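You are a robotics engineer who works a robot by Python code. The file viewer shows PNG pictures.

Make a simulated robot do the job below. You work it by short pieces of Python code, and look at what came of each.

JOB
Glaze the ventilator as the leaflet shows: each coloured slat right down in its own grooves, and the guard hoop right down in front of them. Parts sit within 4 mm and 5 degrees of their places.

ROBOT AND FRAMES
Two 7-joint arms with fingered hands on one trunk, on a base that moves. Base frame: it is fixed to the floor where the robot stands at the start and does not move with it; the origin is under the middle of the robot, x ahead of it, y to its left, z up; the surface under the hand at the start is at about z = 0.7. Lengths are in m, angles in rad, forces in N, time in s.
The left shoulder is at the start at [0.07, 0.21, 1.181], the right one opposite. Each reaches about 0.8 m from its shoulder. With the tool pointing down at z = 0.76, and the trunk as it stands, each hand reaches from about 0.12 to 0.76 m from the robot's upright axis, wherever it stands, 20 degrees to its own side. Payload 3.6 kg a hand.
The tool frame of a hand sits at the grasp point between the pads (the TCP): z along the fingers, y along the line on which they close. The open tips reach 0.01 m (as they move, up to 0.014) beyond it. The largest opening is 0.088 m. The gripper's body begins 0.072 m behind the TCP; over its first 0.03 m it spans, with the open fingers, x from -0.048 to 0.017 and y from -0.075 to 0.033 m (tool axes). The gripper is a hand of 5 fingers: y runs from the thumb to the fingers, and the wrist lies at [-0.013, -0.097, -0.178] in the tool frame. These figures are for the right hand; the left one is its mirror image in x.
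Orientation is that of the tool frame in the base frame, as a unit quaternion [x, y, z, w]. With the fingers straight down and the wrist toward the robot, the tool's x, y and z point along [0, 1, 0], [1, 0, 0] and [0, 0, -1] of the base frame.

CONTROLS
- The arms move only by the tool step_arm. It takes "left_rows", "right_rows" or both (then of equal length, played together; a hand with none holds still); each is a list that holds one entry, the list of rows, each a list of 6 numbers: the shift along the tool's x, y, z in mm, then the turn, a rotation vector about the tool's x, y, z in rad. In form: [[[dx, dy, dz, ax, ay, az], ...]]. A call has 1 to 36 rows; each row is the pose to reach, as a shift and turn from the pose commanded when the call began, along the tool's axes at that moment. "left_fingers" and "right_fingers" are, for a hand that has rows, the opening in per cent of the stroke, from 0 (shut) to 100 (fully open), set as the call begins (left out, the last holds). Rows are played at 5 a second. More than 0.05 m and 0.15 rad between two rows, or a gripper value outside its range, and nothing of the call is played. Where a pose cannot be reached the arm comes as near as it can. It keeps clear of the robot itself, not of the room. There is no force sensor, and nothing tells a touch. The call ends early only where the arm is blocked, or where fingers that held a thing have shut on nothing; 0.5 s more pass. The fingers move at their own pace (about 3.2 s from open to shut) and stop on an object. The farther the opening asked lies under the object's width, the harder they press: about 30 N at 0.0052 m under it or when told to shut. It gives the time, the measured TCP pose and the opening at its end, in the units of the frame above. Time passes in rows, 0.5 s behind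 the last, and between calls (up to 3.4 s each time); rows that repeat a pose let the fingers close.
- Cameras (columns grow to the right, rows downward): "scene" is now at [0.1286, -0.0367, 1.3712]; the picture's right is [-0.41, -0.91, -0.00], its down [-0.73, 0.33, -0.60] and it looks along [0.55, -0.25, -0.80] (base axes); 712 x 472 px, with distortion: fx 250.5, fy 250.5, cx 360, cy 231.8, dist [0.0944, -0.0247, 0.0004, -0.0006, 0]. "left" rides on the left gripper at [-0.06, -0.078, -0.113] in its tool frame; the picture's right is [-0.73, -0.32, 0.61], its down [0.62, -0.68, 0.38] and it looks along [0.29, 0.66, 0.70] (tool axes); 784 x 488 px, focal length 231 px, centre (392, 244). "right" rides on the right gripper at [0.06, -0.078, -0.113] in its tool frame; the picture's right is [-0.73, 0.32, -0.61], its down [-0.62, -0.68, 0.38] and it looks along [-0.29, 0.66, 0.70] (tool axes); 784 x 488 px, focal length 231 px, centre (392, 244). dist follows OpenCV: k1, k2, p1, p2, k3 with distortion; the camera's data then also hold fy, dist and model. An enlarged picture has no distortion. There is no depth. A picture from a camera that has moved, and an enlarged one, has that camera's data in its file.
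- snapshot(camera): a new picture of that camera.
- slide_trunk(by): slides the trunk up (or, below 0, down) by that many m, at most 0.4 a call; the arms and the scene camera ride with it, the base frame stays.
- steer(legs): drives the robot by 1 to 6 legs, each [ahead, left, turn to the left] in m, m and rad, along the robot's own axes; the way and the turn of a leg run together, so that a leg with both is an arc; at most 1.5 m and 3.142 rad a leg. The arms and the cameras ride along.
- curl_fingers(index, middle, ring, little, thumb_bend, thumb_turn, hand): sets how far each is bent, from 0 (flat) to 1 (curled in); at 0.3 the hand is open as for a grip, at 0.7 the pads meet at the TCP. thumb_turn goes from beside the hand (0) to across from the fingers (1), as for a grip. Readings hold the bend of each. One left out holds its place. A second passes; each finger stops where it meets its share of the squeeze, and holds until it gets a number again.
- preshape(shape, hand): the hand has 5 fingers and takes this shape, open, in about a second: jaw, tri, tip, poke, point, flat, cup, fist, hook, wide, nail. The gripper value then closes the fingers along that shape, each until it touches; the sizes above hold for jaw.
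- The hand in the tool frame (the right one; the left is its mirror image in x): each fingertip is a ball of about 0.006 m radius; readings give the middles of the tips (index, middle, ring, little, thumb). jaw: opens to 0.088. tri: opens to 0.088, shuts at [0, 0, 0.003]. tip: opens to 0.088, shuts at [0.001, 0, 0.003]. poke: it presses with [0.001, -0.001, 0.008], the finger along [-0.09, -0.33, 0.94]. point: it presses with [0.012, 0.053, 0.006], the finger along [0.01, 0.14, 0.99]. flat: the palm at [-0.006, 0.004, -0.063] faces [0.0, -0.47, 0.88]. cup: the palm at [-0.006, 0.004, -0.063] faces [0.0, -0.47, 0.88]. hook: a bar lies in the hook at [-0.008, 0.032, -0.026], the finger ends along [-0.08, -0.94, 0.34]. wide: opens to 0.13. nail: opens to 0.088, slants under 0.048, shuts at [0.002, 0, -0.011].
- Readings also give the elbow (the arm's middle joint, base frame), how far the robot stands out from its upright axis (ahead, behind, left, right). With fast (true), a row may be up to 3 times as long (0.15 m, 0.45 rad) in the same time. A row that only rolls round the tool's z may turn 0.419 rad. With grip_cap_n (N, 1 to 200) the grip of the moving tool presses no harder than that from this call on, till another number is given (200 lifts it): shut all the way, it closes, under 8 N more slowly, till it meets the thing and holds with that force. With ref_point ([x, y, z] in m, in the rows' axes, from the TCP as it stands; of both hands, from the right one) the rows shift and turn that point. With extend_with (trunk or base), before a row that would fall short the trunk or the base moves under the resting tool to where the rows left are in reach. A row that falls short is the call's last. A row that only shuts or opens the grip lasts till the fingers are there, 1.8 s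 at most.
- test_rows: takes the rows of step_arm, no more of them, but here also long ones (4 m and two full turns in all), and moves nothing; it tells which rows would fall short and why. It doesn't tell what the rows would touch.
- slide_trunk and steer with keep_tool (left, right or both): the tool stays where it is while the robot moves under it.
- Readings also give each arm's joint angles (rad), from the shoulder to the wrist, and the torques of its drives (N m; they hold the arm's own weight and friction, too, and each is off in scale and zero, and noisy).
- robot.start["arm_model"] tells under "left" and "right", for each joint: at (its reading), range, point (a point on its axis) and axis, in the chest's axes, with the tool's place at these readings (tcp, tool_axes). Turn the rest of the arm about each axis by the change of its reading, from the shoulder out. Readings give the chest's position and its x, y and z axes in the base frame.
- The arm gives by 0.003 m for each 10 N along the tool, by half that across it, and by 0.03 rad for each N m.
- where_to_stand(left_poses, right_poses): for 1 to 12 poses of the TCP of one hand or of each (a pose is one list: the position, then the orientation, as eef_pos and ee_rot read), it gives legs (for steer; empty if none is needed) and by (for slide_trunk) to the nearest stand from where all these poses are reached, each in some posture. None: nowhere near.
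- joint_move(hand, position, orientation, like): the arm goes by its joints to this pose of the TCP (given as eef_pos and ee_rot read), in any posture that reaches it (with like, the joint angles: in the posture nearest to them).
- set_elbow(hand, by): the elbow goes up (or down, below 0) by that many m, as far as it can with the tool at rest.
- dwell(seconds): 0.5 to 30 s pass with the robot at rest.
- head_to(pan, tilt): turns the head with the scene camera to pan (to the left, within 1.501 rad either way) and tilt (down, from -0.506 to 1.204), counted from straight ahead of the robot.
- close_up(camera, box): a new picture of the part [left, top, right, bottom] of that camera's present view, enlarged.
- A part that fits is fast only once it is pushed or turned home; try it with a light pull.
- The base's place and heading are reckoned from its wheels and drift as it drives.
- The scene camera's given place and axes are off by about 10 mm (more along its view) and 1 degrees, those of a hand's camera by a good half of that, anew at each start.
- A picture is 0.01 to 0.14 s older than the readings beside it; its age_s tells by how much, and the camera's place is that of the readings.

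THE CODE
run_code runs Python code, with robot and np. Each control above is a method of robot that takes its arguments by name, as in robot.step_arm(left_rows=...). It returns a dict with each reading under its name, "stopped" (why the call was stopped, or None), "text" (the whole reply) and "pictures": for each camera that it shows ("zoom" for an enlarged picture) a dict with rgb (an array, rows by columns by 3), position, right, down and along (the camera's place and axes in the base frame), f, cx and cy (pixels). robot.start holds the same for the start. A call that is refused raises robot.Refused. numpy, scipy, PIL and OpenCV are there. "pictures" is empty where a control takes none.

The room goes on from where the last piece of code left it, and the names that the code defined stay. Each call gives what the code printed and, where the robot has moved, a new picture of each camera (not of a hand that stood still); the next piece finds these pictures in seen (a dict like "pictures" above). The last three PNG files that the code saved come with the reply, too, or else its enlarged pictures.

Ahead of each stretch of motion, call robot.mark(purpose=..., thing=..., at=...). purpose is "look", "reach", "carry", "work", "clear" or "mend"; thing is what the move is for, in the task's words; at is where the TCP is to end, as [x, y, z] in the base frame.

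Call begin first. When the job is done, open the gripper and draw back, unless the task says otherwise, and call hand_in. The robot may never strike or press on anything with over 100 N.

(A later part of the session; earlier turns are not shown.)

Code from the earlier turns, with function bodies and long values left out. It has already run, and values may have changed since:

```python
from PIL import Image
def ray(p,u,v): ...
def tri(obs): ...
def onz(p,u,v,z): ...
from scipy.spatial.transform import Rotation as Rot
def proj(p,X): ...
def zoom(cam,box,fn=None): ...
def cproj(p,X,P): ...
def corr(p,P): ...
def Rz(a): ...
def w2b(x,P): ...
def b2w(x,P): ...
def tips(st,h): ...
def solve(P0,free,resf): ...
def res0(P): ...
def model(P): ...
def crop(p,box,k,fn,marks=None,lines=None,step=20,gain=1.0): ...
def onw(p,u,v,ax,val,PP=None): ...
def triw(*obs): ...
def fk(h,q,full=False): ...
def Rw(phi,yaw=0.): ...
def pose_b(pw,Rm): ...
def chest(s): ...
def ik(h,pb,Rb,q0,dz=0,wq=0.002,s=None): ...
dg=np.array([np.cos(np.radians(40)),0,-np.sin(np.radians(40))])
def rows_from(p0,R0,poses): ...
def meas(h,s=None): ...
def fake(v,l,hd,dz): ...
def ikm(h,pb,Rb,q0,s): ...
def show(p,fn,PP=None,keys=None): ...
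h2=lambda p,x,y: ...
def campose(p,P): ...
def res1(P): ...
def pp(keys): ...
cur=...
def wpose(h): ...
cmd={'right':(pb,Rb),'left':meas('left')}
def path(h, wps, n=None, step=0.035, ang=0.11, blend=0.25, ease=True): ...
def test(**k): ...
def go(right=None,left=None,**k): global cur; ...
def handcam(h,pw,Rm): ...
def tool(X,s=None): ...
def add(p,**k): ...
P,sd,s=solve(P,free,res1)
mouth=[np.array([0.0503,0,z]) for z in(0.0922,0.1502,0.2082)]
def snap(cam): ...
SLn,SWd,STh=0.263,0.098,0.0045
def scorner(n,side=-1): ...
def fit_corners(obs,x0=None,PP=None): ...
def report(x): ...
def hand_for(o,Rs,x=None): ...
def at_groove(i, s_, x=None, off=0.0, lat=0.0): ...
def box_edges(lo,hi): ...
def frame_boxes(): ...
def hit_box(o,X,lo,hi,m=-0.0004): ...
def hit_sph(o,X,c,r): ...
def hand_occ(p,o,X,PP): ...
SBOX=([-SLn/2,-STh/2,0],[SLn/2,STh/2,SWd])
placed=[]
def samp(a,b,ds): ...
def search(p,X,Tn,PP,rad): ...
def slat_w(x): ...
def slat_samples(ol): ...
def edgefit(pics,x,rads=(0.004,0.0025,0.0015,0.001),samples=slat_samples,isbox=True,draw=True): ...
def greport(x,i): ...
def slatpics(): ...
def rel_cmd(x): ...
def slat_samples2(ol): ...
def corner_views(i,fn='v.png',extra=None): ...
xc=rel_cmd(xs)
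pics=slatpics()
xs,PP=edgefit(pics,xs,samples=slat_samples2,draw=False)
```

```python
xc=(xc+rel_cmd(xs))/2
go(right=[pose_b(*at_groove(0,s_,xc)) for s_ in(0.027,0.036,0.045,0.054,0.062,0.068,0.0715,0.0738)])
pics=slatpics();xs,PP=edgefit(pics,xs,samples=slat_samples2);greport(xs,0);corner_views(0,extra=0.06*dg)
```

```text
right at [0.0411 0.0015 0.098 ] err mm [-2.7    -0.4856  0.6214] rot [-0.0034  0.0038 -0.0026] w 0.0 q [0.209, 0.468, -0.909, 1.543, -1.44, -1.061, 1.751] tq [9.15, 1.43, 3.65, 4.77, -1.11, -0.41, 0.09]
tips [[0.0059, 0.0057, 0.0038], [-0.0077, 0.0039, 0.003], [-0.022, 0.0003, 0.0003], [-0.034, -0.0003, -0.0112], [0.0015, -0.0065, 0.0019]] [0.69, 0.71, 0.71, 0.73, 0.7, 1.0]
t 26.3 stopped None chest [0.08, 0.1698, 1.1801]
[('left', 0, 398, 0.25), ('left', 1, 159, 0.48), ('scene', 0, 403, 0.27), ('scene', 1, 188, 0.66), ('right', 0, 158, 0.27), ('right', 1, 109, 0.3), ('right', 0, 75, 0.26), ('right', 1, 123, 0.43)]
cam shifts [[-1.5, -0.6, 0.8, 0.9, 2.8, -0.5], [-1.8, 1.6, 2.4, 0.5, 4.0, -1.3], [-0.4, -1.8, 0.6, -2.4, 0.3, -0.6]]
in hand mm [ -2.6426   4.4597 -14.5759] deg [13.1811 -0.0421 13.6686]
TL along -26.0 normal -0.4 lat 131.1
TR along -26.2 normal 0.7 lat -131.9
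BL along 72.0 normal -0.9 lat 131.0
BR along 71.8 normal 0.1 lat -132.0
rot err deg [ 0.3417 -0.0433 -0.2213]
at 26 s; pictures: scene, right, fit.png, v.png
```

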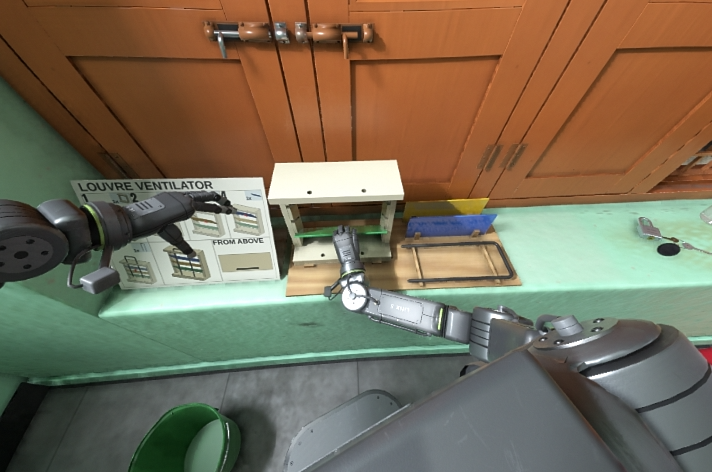

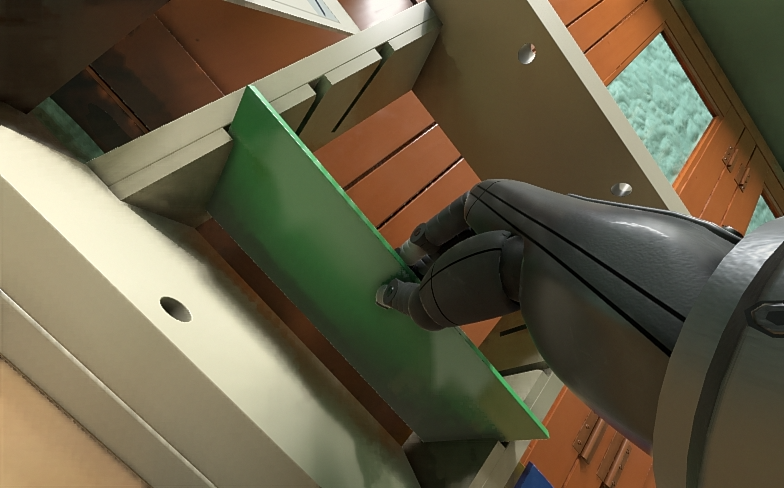

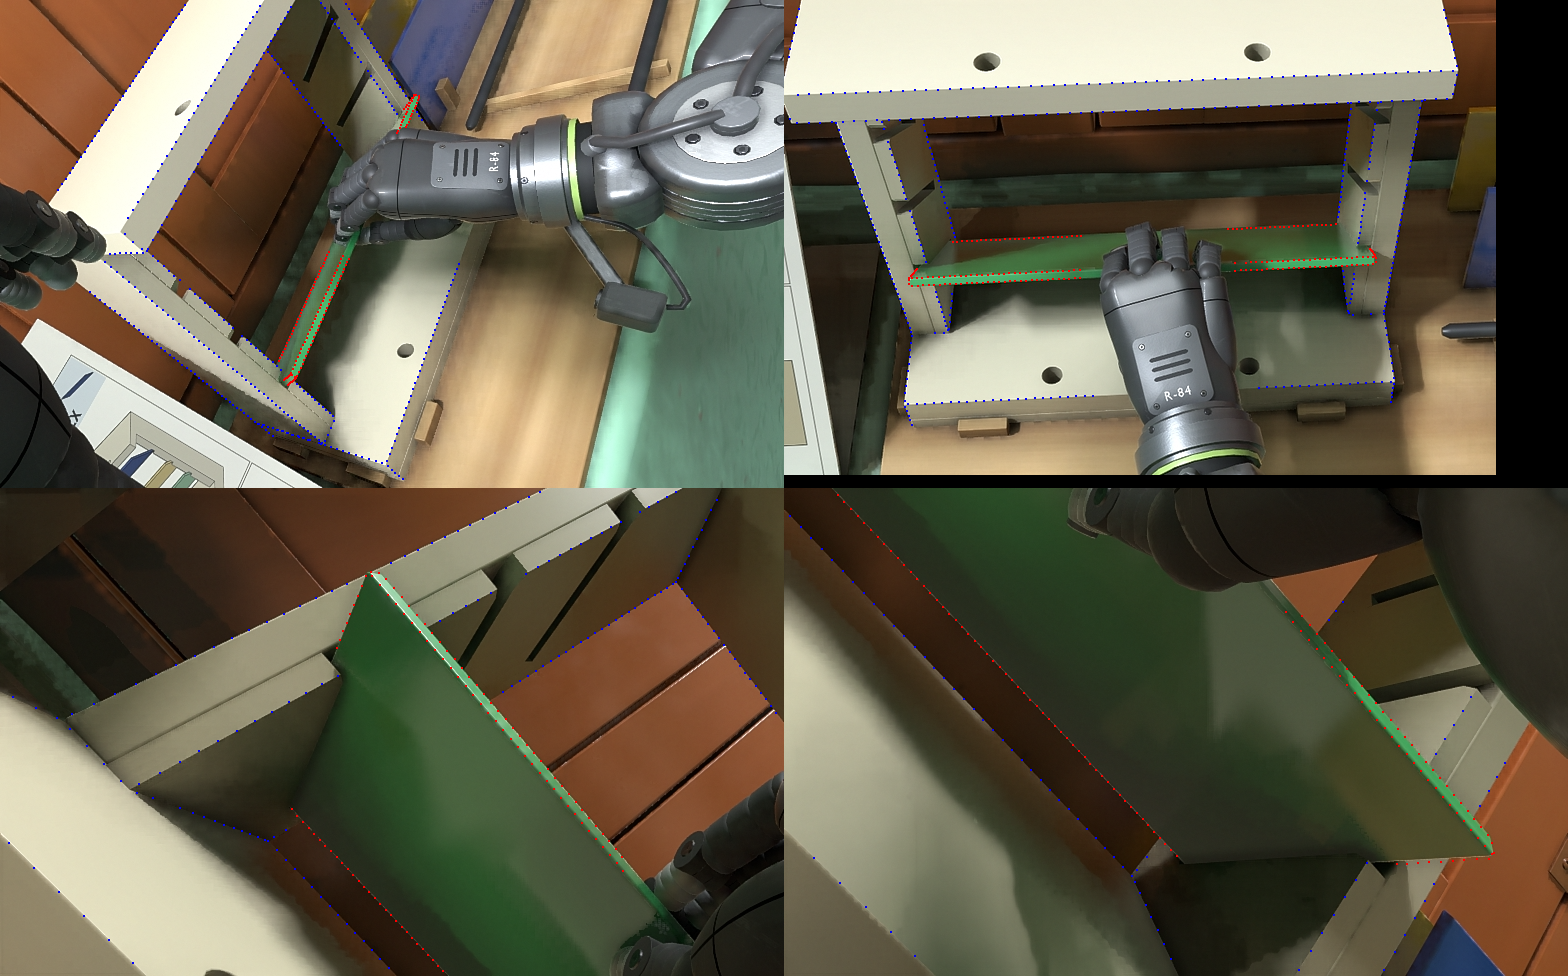

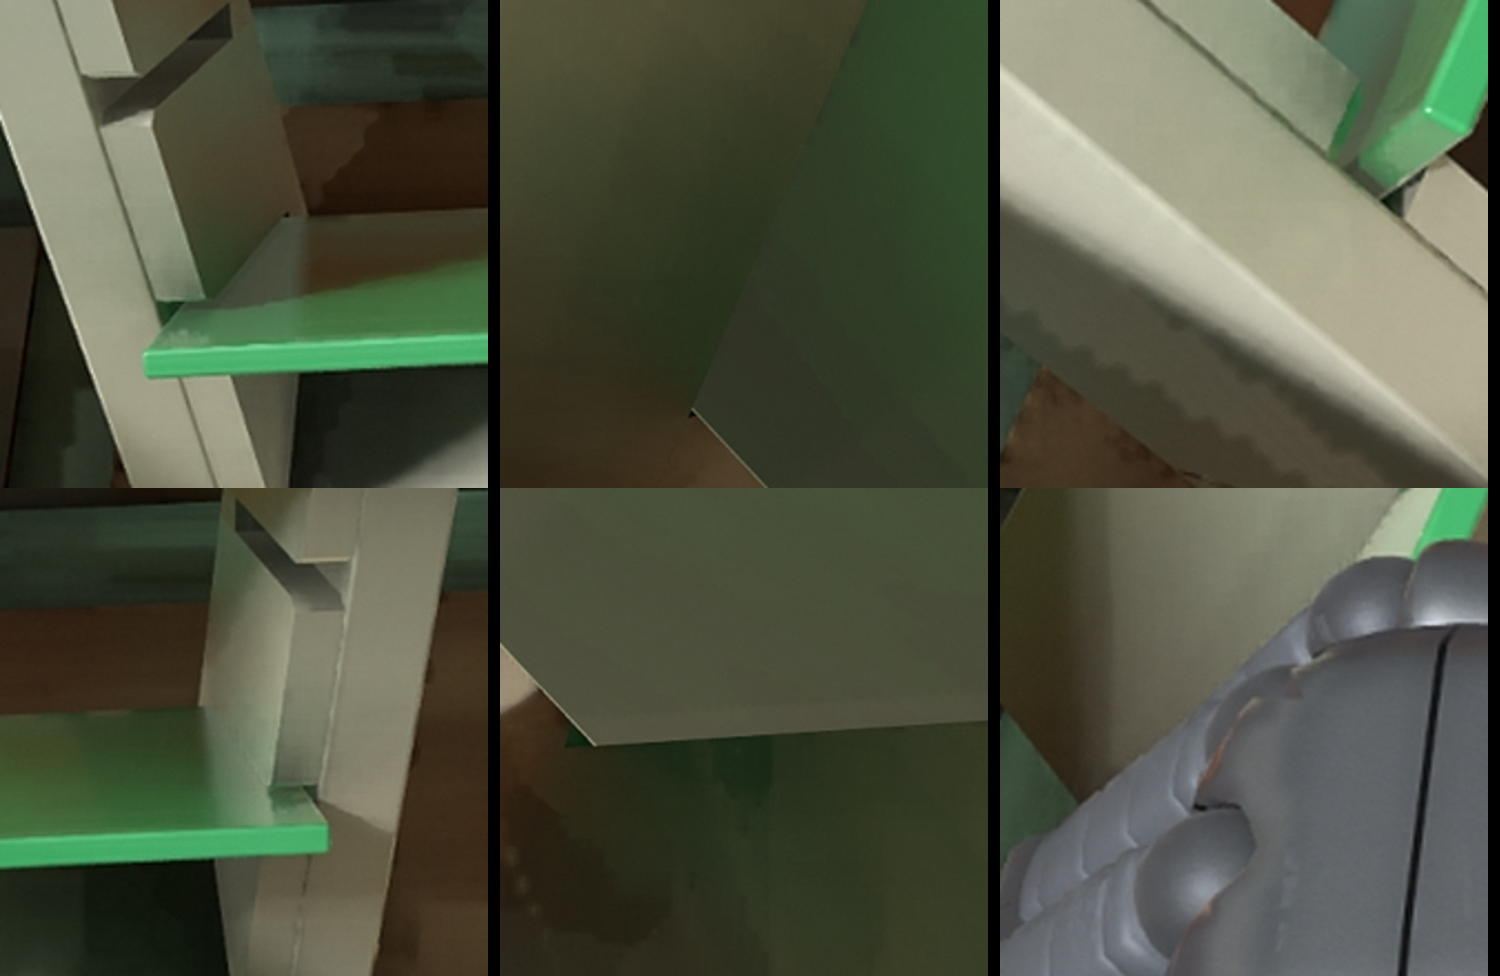

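```python
xs_green=xs.copy()
robot.mark(purpose='work',thing='green slat',at=pose_b(*at_groove(0,0.0758,xc))[0].tolist())
go(right=[pose_b(*at_groove(0,0.0758,xc))])
pics=slatpics();xs,PP=edgefit(pics,xs,samples=slat_samples2,draw=False);greport(xs,0)
robot.mark(purpose='clear',thing='green slat',at=pose_b(*at_groove(0,0.02,xc))[0].tolist())
go(right=[pose_b(*at_groove(0,s_,xc)) for s_ in(0.0758,0.0758,0.0758,0.0758,0.07,0.058,0.04,0.02)],right_fingers=22)
placed.append((mouth[0]+(0.0735-SWd)*dg,Rw(50)))
def check_placed(i,draw=False):
    global placed
    keep=placed;placed=[q for k,q in enumerate(keep) if k!=i]
    p0,R0=wpose('right');x=np.r_[R0.T@(keep[i][0]-p0),Rot.from_matrix(R0.T@keep[i][1]).as_rotvec()]
    try:
        x,_=edgefit(slatpics(),x,samples=slat_samples2,draw=draw);greport(x,i)
    finally: placed=keep
check_placed(0);corner_views(0,extra=0.06*dg)
xg=np.r_[-0.0015,0.002,-0.016,np.radians([9,0,13])]
def at_rack(i,h): return hand_for([0.0882+0.0342*i,-0.3398,SWd+h],Rw(0),xg)
pt=path('right',[([-0.045,-0.08,0.17],Rw(52)),([-0.03,-0.26,0.18],Rw(32)),hand_for([0.11,-0.338,0.175],Rw(0),xg),at_rack(2,0.034)],step=0.04,ang=0.12)
print(len(pt));r=test(right=pt)
```

```text
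right at [0.0431 0.0022 0.0963] err mm [-2.2381  0.1807  0.2069] rot [-0.0033  0.0016 -0.0044] w 0.0 q [0.213, 0.464, -0.911, 1.532, -1.442, -1.059, 1.758] tq [9.2, 1.46, 3.83, 3.72, -0.58, 0.03, 0.11]
tips [[0.0059, 0.0057, 0.0038], [-0.0077, 0.0039, 0.003], [-0.022, 0.0003, 0.0003], [-0.034, -0.0003, -0.0112], [0.0015, -0.0065, 0.0019]] [0.69, 0.71, 0.71, 0.73, 0.7, 1.0]
t 26.8 stopped None chest [0.0779, 0.1688, 1.1813]
[('left', 0, 400, 0.26), ('left', 1, 161, 0.46), ('scene', 0, 408, 0.27), ('scene', 1, 188, 0.67), ('right', 0, 159, 0.27), ('right', 1, 109, 0.31), ('right', 0, 74, 0.24), ('right', 1, 122, 0.42)]
cam shifts [[-1.0, -0.7, 1.6, 1.4, 2.7, 0.1], [-1.9, 0.8, 1.3, -0.5, 6.3, -1.6], [-0.1, -1.3, 0.3, -1.9, 0.1, -0.8]]
in hand mm [ -3.1883   5.0048 -17.097 ] deg [13.3018  0.0367 13.6283]
TL along -25.9 normal -0.3 lat 131.3
TR along -26.2 normal 0.6 lat -131.7
BL along 72.1 normal -0.9 lat 131.2
BR along 71.8 normal 0.0 lat -131.8
rot err deg [ 0.3451 -0.062  -0.2023]
right at [0.0036 0.0009 0.1316] err mm [ 1.0876 -1.0616 -0.3606] rot [-0.0063  0.0022 -0.0029] w 0.0196 q [0.141, 0.517, -0.918, 1.766, -1.389, -1.124, 1.592] tq [6.14, 2.5, 2.63, 4.75, -0.74, -0.25, 0.1]
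tips [[0.0044, 0.0156, 0.0033], [-0.0095, 0.0156, 0.004], [-0.0227, 0.0161, -0.0005], [-0.0361, 0.018, -0.0096], [0.0001, -0.0153, 0.0035]] [0.61, 0.61, 0.61, 0.61, 0.61, 1.0]
t 30.0 stopped None chest [0.0792, 0.1685, 1.181]
[('left', 0, 388, 0.24), ('left', 1, 160, 0.44), ('scene', 0, 401, 0.26), ('scene', 1, 185, 0.77), ('right', 0, 198, 0.42), ('right', 1, 110, 0.21), ('right', 0, 95, 0.3), ('right', 1, 166, 0.4)]
cam shifts [[-2.5, -0.9, 2.2, 1.9, 5.6, 0.5], [-2.7, 0.7, 1.1, 0.8, 5.0, 0.8], [-0.2, -1.4, 0.3, -1.9, 0.1, -0.8]]
in hand mm [ 0.0538 -8.5483 34.1369] deg [13.2817  0.1274 14.0535]
TL along -26.0 normal -0.3 lat 131.3
TR along -25.8 normal -0.4 lat -131.7
BL along 72.0 normal -0.9 lat 131.4
BR along 72.2 normal -1.1 lat -131.6
rot err deg [0.3769 0.0319 0.0227]
16
every row is in reach
right fingertips at the last pose, as now bent (base frame): [[0.628, -0.364, 0.826], [0.626, -0.378, 0.826], [0.623, -0.392, 0.83], [0.622, -0.404, 0.84], [0.596, -0.365, 0.821]]
at 30 s; pictures: scene, right, v.png
```

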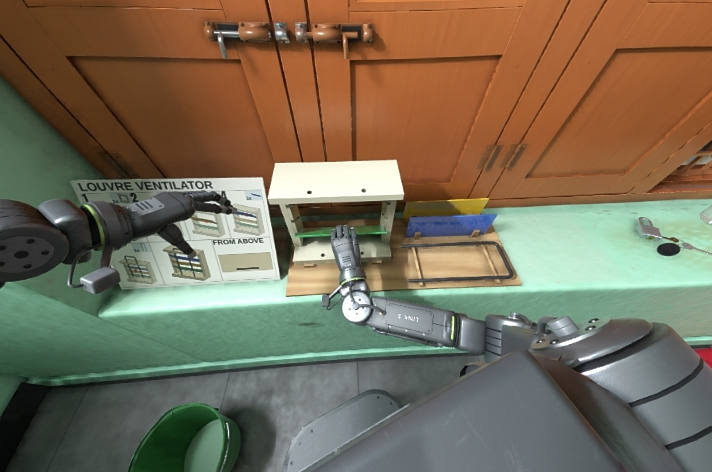

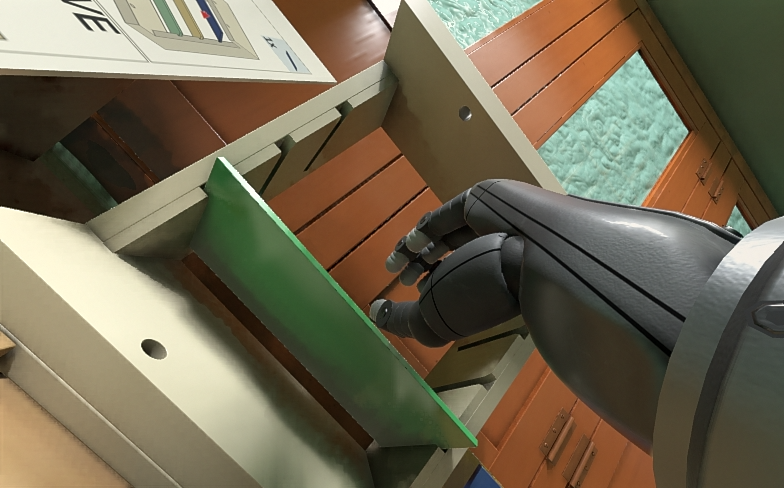

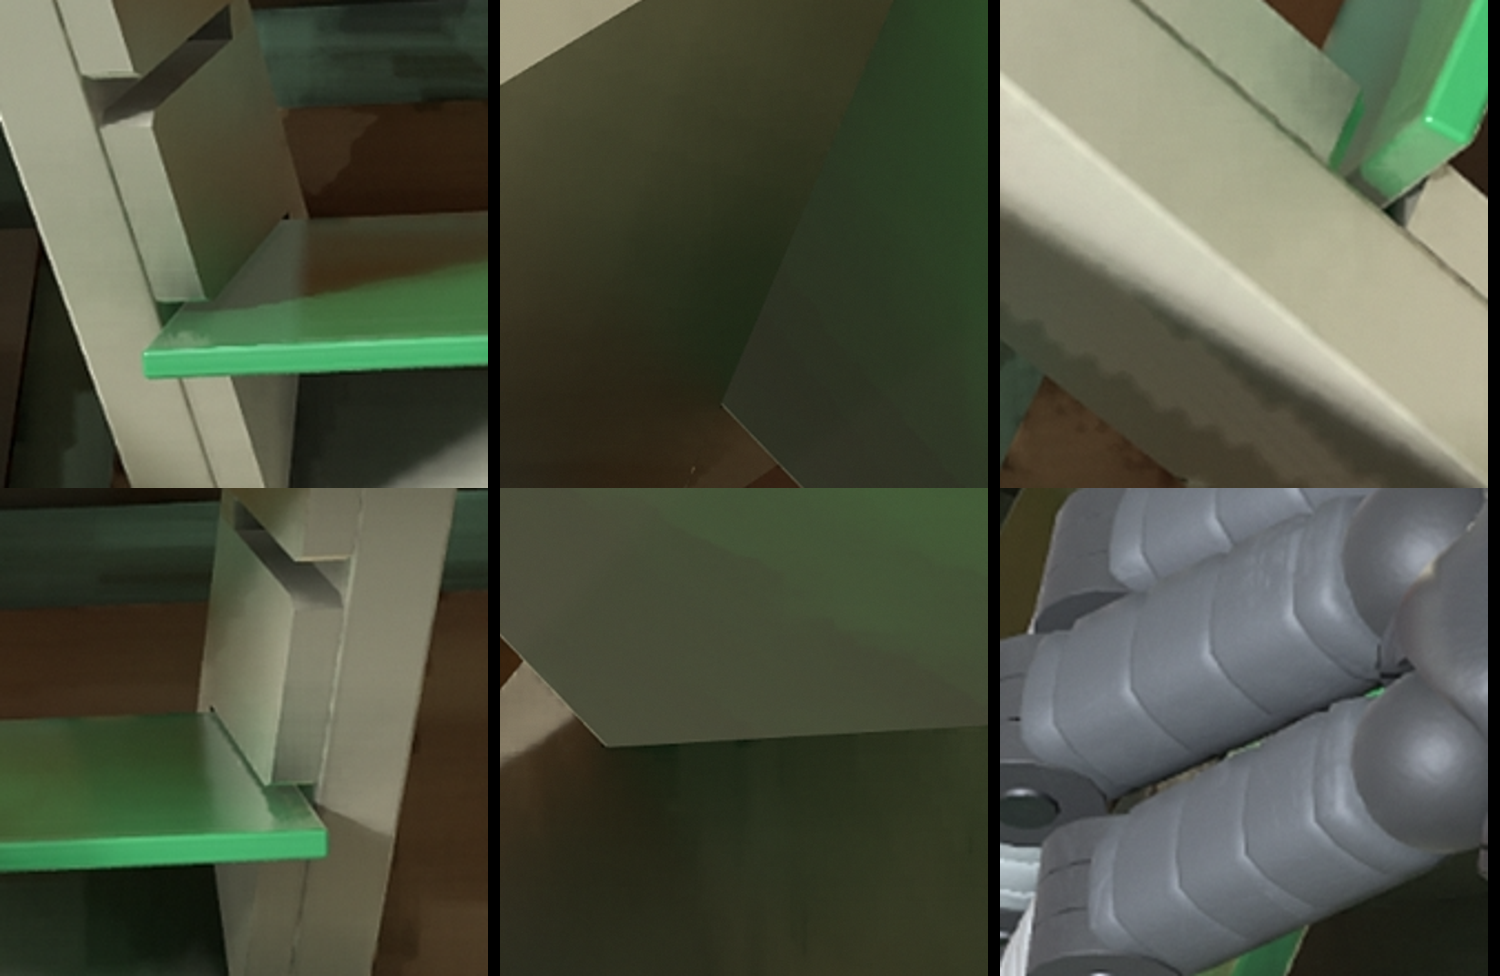

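```python
placed[0]=(mouth[0]+(0.072-SWd)*dg,Rw(50))
robot.mark(purpose='reach',thing='yellow slat',at=pose_b(*at_rack(2,0))[0].tolist())
go(right=pt,right_fingers=18)
def rack_fit(i):
    p0,R0=wpose('right');o=np.array([0.0882+0.0342*i,-0.3398,SWd]);x=np.r_[R0.T@(o-p0),Rot.from_matrix(R0.T@Rw(0)).as_rotvec()]
    pics=[zoom('left',[440,70,580,210]),zoom('scene',[360,160,510,260]),zoom('right',[60,40,420,320]),zoom('right',[300,240,600,488])]
    x,_=edgefit(pics,x,samples=slat_samples2);so,sR=slat_w(x);print('slat top centre',so,'in hand',x[:3]*1000,np.degrees(x[3:]));return x
placed.append((np.array([0.0882,-0.3398,SWd]),Rw(0)));x=rack_fit(2);placed.pop()
zoom('left',[455,85,535,160],'a.png');
```

```text
right at [ 0.1568 -0.339   0.1154] err mm [-0.0645 -0.4956 -0.464 ] rot [ 0.002   0.0004 -0.0004] w 0.0153 q [0.267, 1.161, -0.431, 1.351, 1.058, -0.565, 0.185] tq [7.42, 11.55, 6.01, 1.68, -0.08, 0.55, 0.1]
tips [[0.0053, 0.0139, 0.0034], [-0.0087, 0.0135, 0.0039], [-0.0234, 0.0137, -0.0001], [-0.0372, 0.0161, -0.0097], [0.0006, -0.0155, 0.002]] [0.62, 0.62, 0.63, 0.63, 0.62, 1.0]
t 34.9 stopped None chest [0.0789, 0.1675, 1.1802]
[('left', 0, 285, 0.19), ('left', 1, 132, 0.23), ('scene', 0, 204, 0.21), ('scene', 1, 184, 0.21), ('right', 0, 15, 0.1), ('right', 1, 146, 0.6), ('right', 1, 185, 0.49)]
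cam shifts [[-0.1, -1.9, 2.6, 0.2, 1.6, 0.8], [-1.4, -0.2, 1.0, 0.3, 0.3, 0.6], [-1.3, -0.8, 0.6, -0.7, 1.7, -0.1]]
slat top centre [ 0.1556 -0.3402  0.0978] in hand [-0.5975 -4.0894 17.1314] [ 9.4371  0.0991 12.8512]
at 35 s; pictures: scene, right, fit.png, a.png
```

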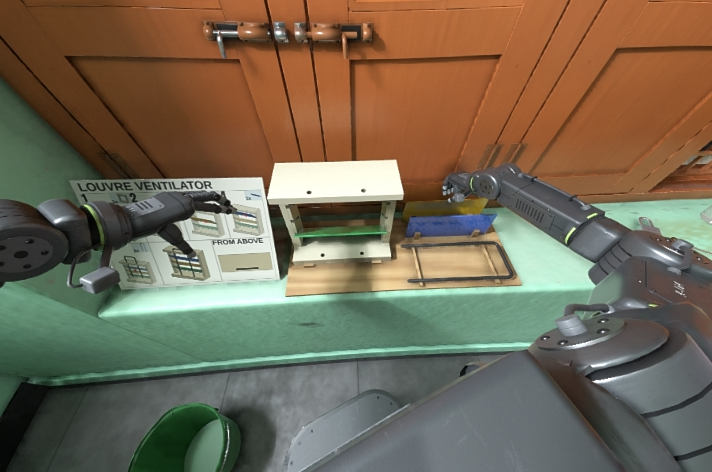

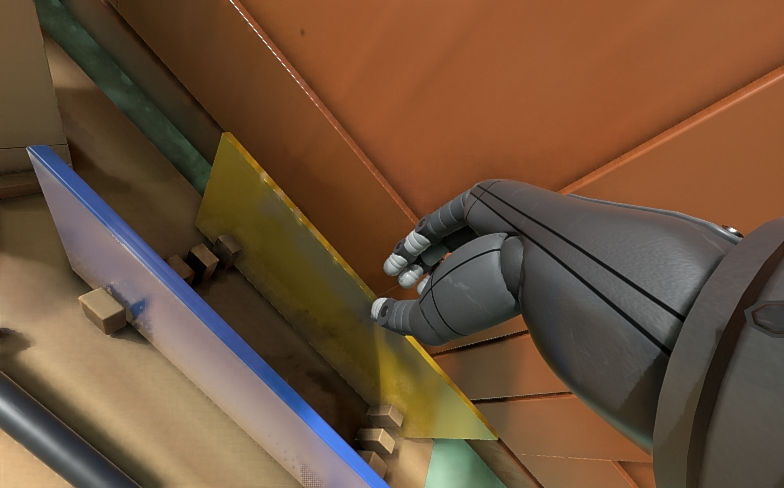

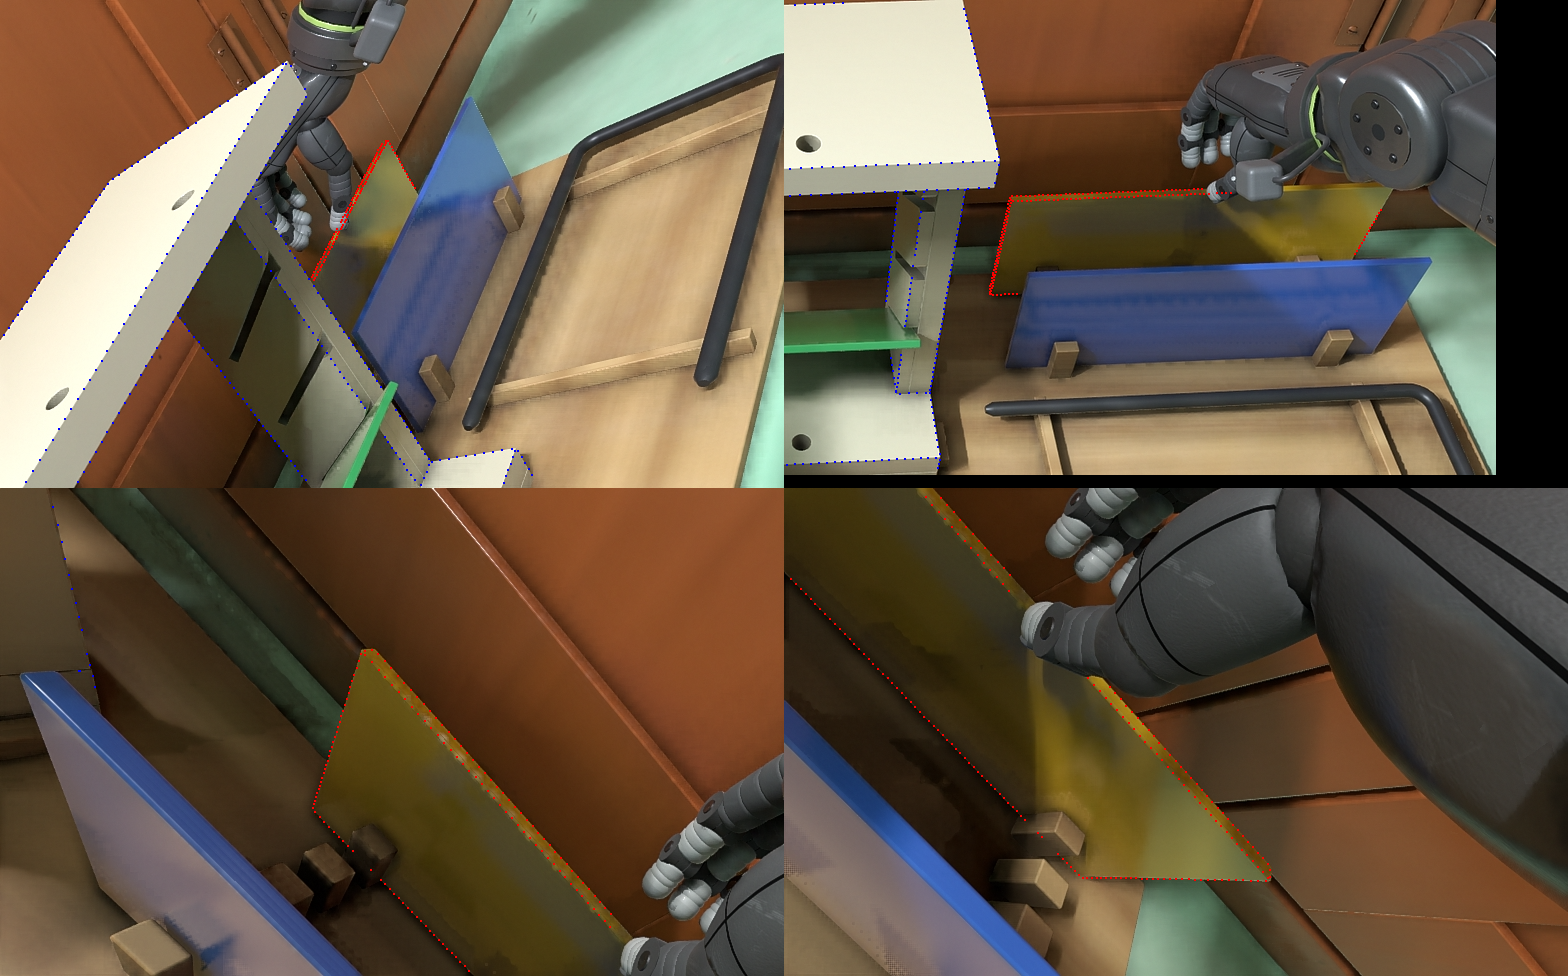

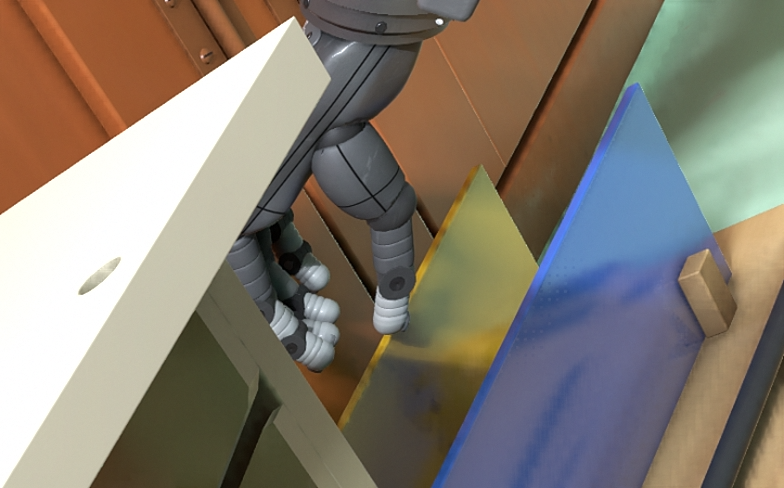

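```python
def at_rack(i,h): return hand_for([0.0878+0.0342*i,-0.3402,SWd+h],Rw(0),xg)
go(right=path('right',[at_rack(2,0)],n=4))
go(right=[cmd['right']],right_fingers=0)
robot.mark(purpose='carry',thing='yellow slat',at=pose_b(*at_groove(1,0.072,xs_green))[0].tolist())
go(right=path('right',[at_rack(2,0.045),hand_for([0.145,-0.34,SWd+0.112],Rw(0),xg)],n=7))
def free_fit(x,rads=(0.008,0.006,0.004,0.0025,0.0015,0.001)):
    so,sR=slat_w(x);pics=[]
    for cam in('left','scene'):
        f_=snap(cam);uv=cproj(f_,w2b(np.array([so+sR@scorner(n) for n in('TL','TR','BL','BR')]),P),P);lo=np.maximum(uv.min(0)-25,0);hi=uv.max(0)+25
        pics.append(zoom(cam,[lo[0],lo[1],hi[0],hi[1]]))
    pics+=[zoom('right',[100,40,420,300]),zoom('right',[260,290,580,488])]
    x,_=edgefit(pics,x,rads=rads[:3],draw=False)
    x,_=edgefit(pics,x,rads=rads[3:],samples=slat_samples2);report(x);return x
xs=free_fit(xg)
```

```text
right at [ 0.1584 -0.3399  0.0802] err mm [ 1.9607 -0.9668 -1.664 ] rot [ 0.002   0.0004 -0.0004] w 0.0153 q [0.279, 1.089, -0.456, 1.26, 1.056, -0.511, 0.119] tq [7.49, 11.91, 5.73, 1.96, -0.06, 0.6, 0.08]
tips [[0.0053, 0.0139, 0.0034], [-0.0087, 0.0135, 0.0039], [-0.0234, 0.0137, -0.0001], [-0.0372, 0.0161, -0.0097], [0.0006, -0.0155, 0.002]] [0.62, 0.62, 0.63, 0.63, 0.62, 1.0]
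t 36.8 stopped None chest [0.0788, 0.1676, 1.1802]
right at [ 0.1587 -0.3393  0.0799] err mm [ 2.2821 -0.413  -1.964 ] rot [0.0053 0.0029 0.004 ] w 0.0001 q [0.281, 1.089, -0.457, 1.26, 1.059, -0.511, 0.115] tq [9.89, 13.23, 7.05, 1.94, 0.01, 0.93, 0.09]
tips [[0.0047, 0.0064, 0.0039], [-0.0084, 0.0029, 0.002], [-0.024, 0.0011, 0.0003], [-0.0361, 0.0008, -0.0098], [0.0026, -0.0055, 0.0008]] [0.69, 0.71, 0.71, 0.72, 0.68, 1.0]
t 38.8 stopped None chest [0.0791, 0.1672, 1.1801]
right at [ 0.1464 -0.3383  0.1938] err mm [ 1.1805  0.4065 -0.064 ] rot [0.0019 0.0003 0.0009] w 0.0001 q [0.216, 1.347, -0.347, 1.552, 1.112, -0.667, 0.316] tq [7.96, 13.13, 7.7, 1.11, -0.09, 0.95, 0.08]
tips [[0.0047, 0.0064, 0.0039], [-0.0083, 0.0033, 0.0006], [-0.0224, 0.0, -0.0004], [-0.0361, 0.0008, -0.0098], [0.0012, -0.0063, 0.0019]] [0.69, 0.71, 0.72, 0.72, 0.68, 1.0]
t 41.7 stopped None chest [0.0791, 0.1671, 1.1802]
[('left', 0, 228, 0.19), ('left', 1, 88, 0.11), ('scene', 0, 105, 0.23), ('scene', 1, 175, 0.35), ('right', 0, 43, 0.29), ('right', 1, 100, 0.15), ('right', 1, 117, 0.3)]
cam shifts [[0.0, -1.4, 3.2, 1.8, 1.6, 0.8], [0.1, 1.2, 0.6, 1.5, -0.9, -0.7], [-0.8, -0.4, 0.1, -0.6, 1.0, -1.0]]
[('left', 0, 229, 0.17), ('left', 1, 88, 0.08), ('scene', 0, 108, 0.19), ('scene', 1, 242, 0.28), ('right', 0, 44, 0.33), ('right', 1, 137, 0.52), ('right', 1, 145, 0.36)]
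cam shifts [[-0.1, -1.4, 3.7, 2.2, 2.0, 1.1], [-0.4, 0.8, 0.4, 0.3, 0.4, -1.0], [-1.0, -0.8, 0.3, -1.1, 1.3, -0.7]]
in hand mm [  0.0374   3.7383 -17.5837] deg [ 9.837  -1.769  15.0777]
TL [ 0.1522 -0.2064  0.2081]
TR [ 0.1423 -0.4691  0.2154]
BL [ 0.151  -0.2091  0.1102]
BR [ 0.1411 -0.4718  0.1174]
at 42 s; pictures: scene, right, fit.png
```

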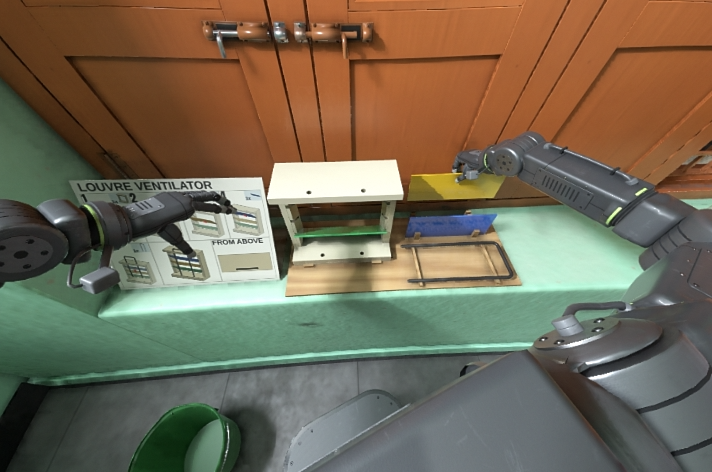

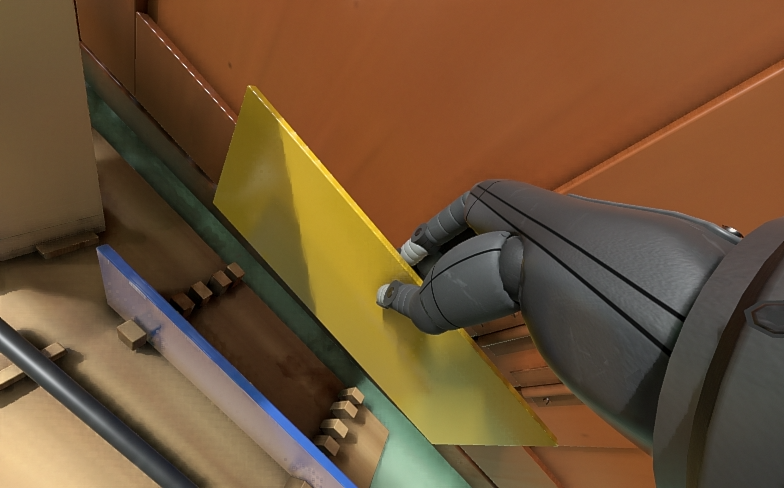

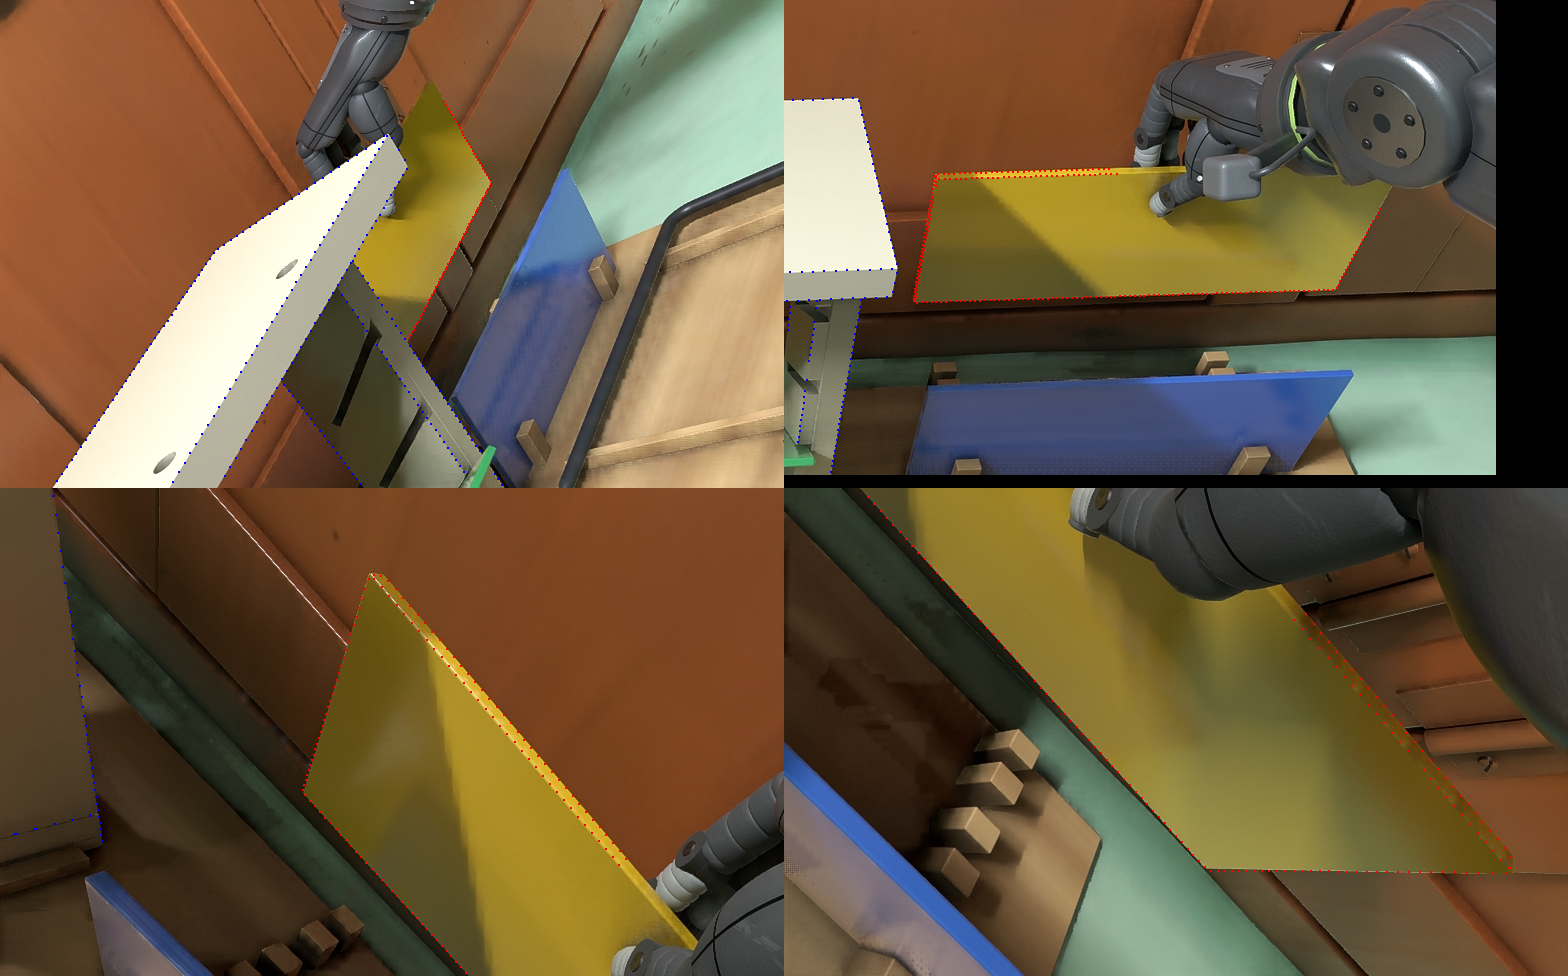

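```python
xs[3]+=np.radians(2.5)
pt=path('right',[hand_for([0.02,-0.335,0.228],Rw(14)),hand_for([-0.065,-0.25,0.232],Rw(34)),hand_for([-0.065,-0.06,0.235],Rw(48)),at_groove(1,-0.018)],step=0.033,ang=0.09)
print(len(pt));r=test(right=pt)
if 'every row is in reach' in r['text']:
    go(right=pt)
    pics=slatpics();xs,PP=edgefit(pics,xs,rads=(0.006,0.004,0.003),draw=False);xs,PP=edgefit(pics,xs,rads=(0.002,0.0015,0.001),samples=slat_samples2);greport(xs,1);corner_views(1)
```

```text
19
every row is in reach
right fingertips at the last pose, as now bent (base frame): [[0.571, 0.019, 0.927], [0.566, 0.007, 0.928], [0.56, -0.008, 0.929], [0.549, -0.017, 0.937], [0.563, 0.015, 0.918]]
right at [-0.0243  0.0014  0.2129] err mm [ 0.3632  1.4094 -0.4109] rot [-0.0004  0.0017 -0.0024] w 0.0001 q [0.105, 0.585, -0.873, 2.119, -1.22, -1.145, 1.292] tq [6.37, 2.51, 3.68, 5.52, -1.4, 0.13, 0.1]
tips [[0.0059, 0.0046, 0.0022], [-0.0098, 0.0026, 0.0022], [-0.0212, 0.0009, 0.0007], [-0.0361, 0.0008, -0.0098], [-0.0003, -0.0069, 0.0018]] [0.7, 0.71, 0.72, 0.72, 0.68, 1.0]
t 47.2 stopped None chest [0.0794, 0.1681, 1.1796]
[('left', 0, 403, 0.28), ('left', 1, 126, 0.13), ('scene', 0, 360, 0.3), ('scene', 1, 182, 0.28), ('right', 0, 122, 0.41), ('right', 1, 97, 0.84), ('right', 0, 53, 0.54), ('right', 1, 120, 0.79)]
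cam shifts [[0.0, -0.6, 1.0, 1.8, 1.9, 0.2], [-3.1, -0.2, 0.2, -3.8, 12.4, 1.0], [0.4, -0.4, -0.1, -0.3, -0.6, -1.6]]
[('left', 0, 402, 0.29), ('left', 1, 190, 0.3), ('scene', 0, 362, 0.26), ('scene', 1, 240, 0.42), ('right', 0, 120, 0.36), ('right', 1, 131, 0.85), ('right', 0, 52, 0.66), ('right', 1, 123, 0.44)]
cam shifts [[-0.2, -0.6, 1.1, 1.6, 2.3, 0.2], [-3.5, 0.1, 0.0, -2.9, 14.7, 1.5], [-0.1, -0.6, -0.0, -0.6, -0.0, -1.0]]
in hand mm [ -0.3593   4.0991 -16.6838] deg [13.166  -0.9209 12.6588]
TL along -115.5 normal -5.0 lat 132.6
TR along -113.8 normal 6.1 lat -130.2
BL along -17.5 normal -6.7 lat 133.1
BR along -15.8 normal 4.5 lat -129.6
rot err deg [ 0.972   0.35   -2.4248]
at 47 s; pictures: scene, right, fit.png, v.png
```

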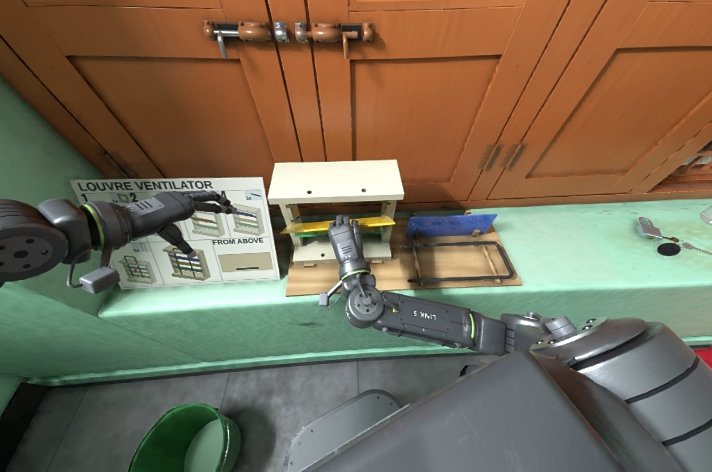

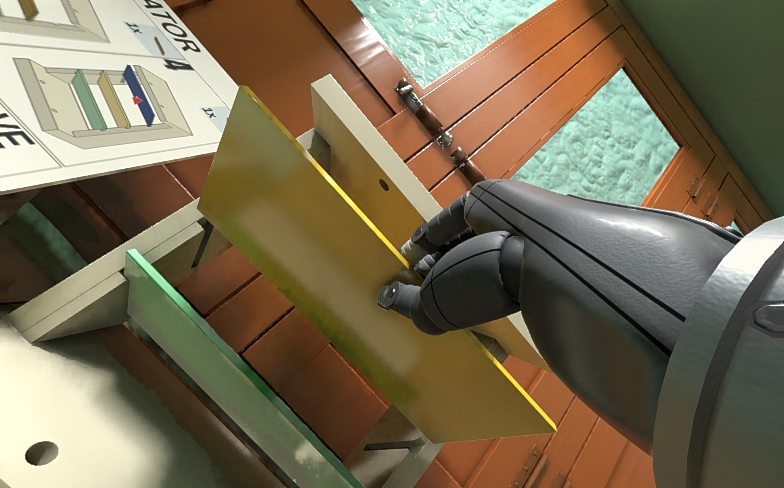

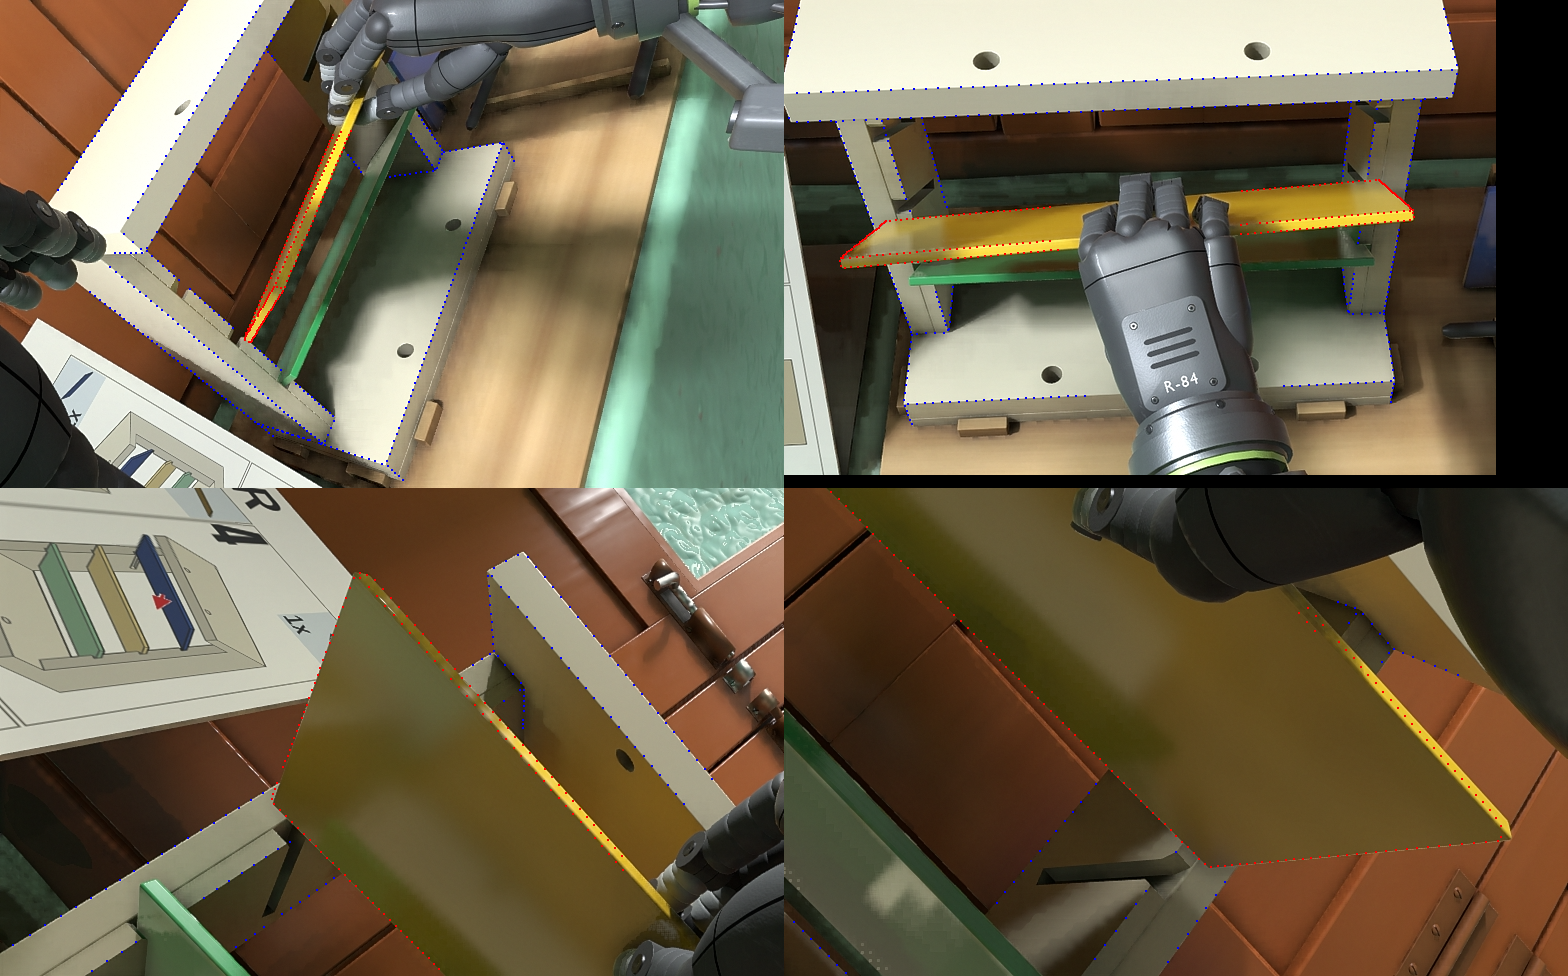

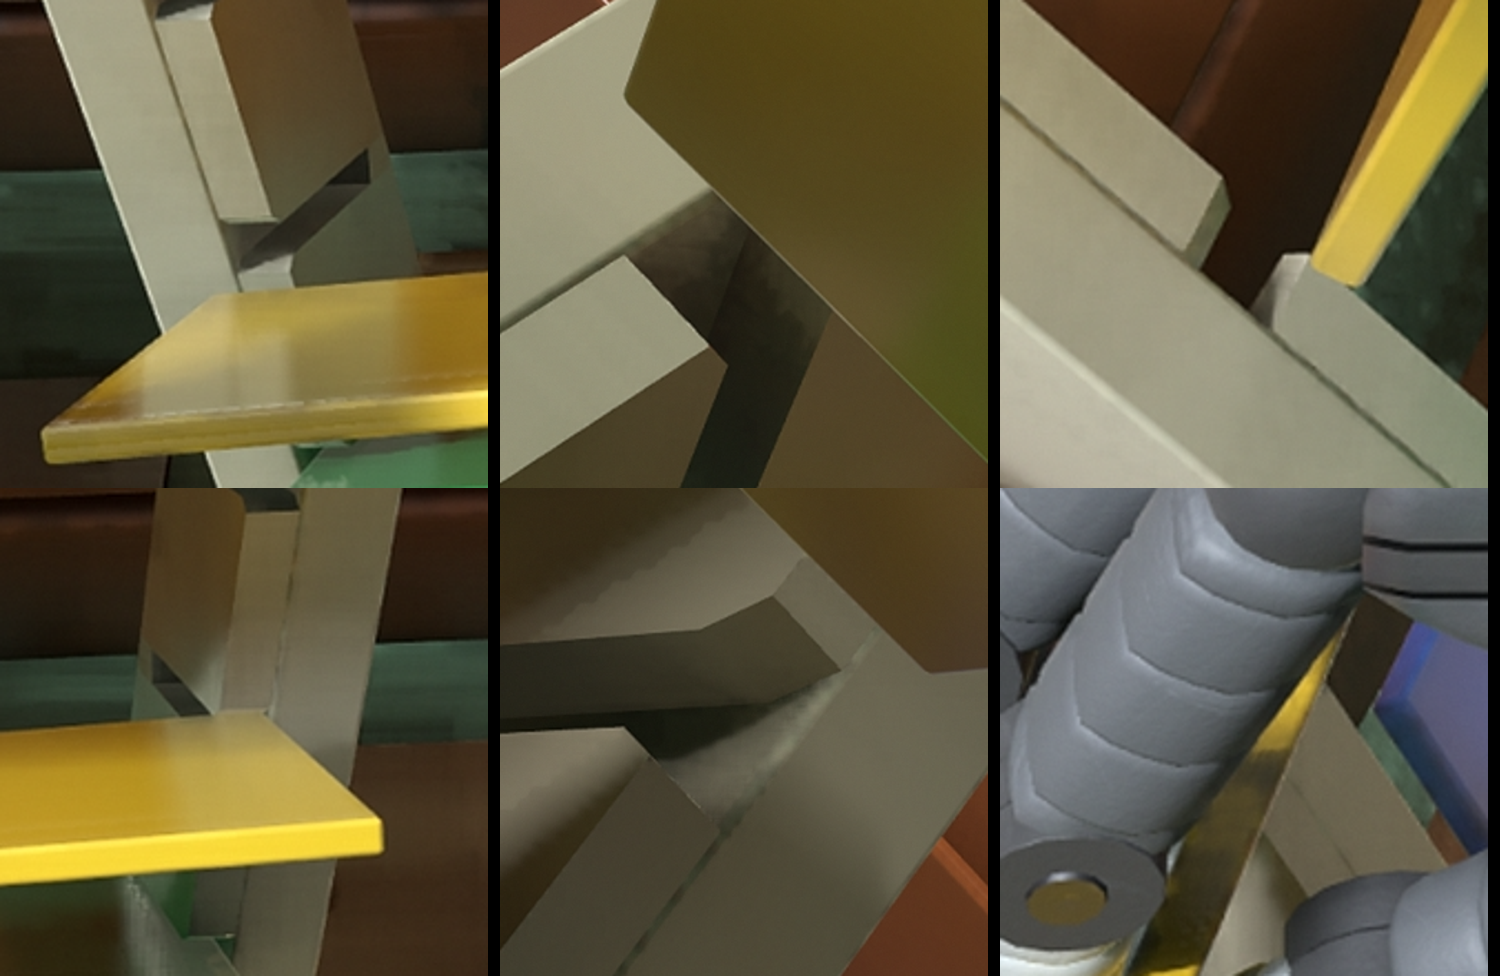

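```python
stY=dict(cur);xsY=xs.copy();PPY=PP
G1=zoom('right',[355,420,440,475]);G1['id']='tright';crop(G1,(0,0,784,488),2,'a.png',step=50,gain=1.6)
G2=zoom('left',[465,115,565,205]);G2['id']='tleft';crop(G2,(0,0,784,488),2,'b.png',step=50)
G3=zoom('scene',[310,200,385,255]);G3['id']='tscene';crop(G3,(0,0,712,475),2,'c.png',step=50)
```

```text
at 47 s; pictures: a.png, b.png, c.png
```

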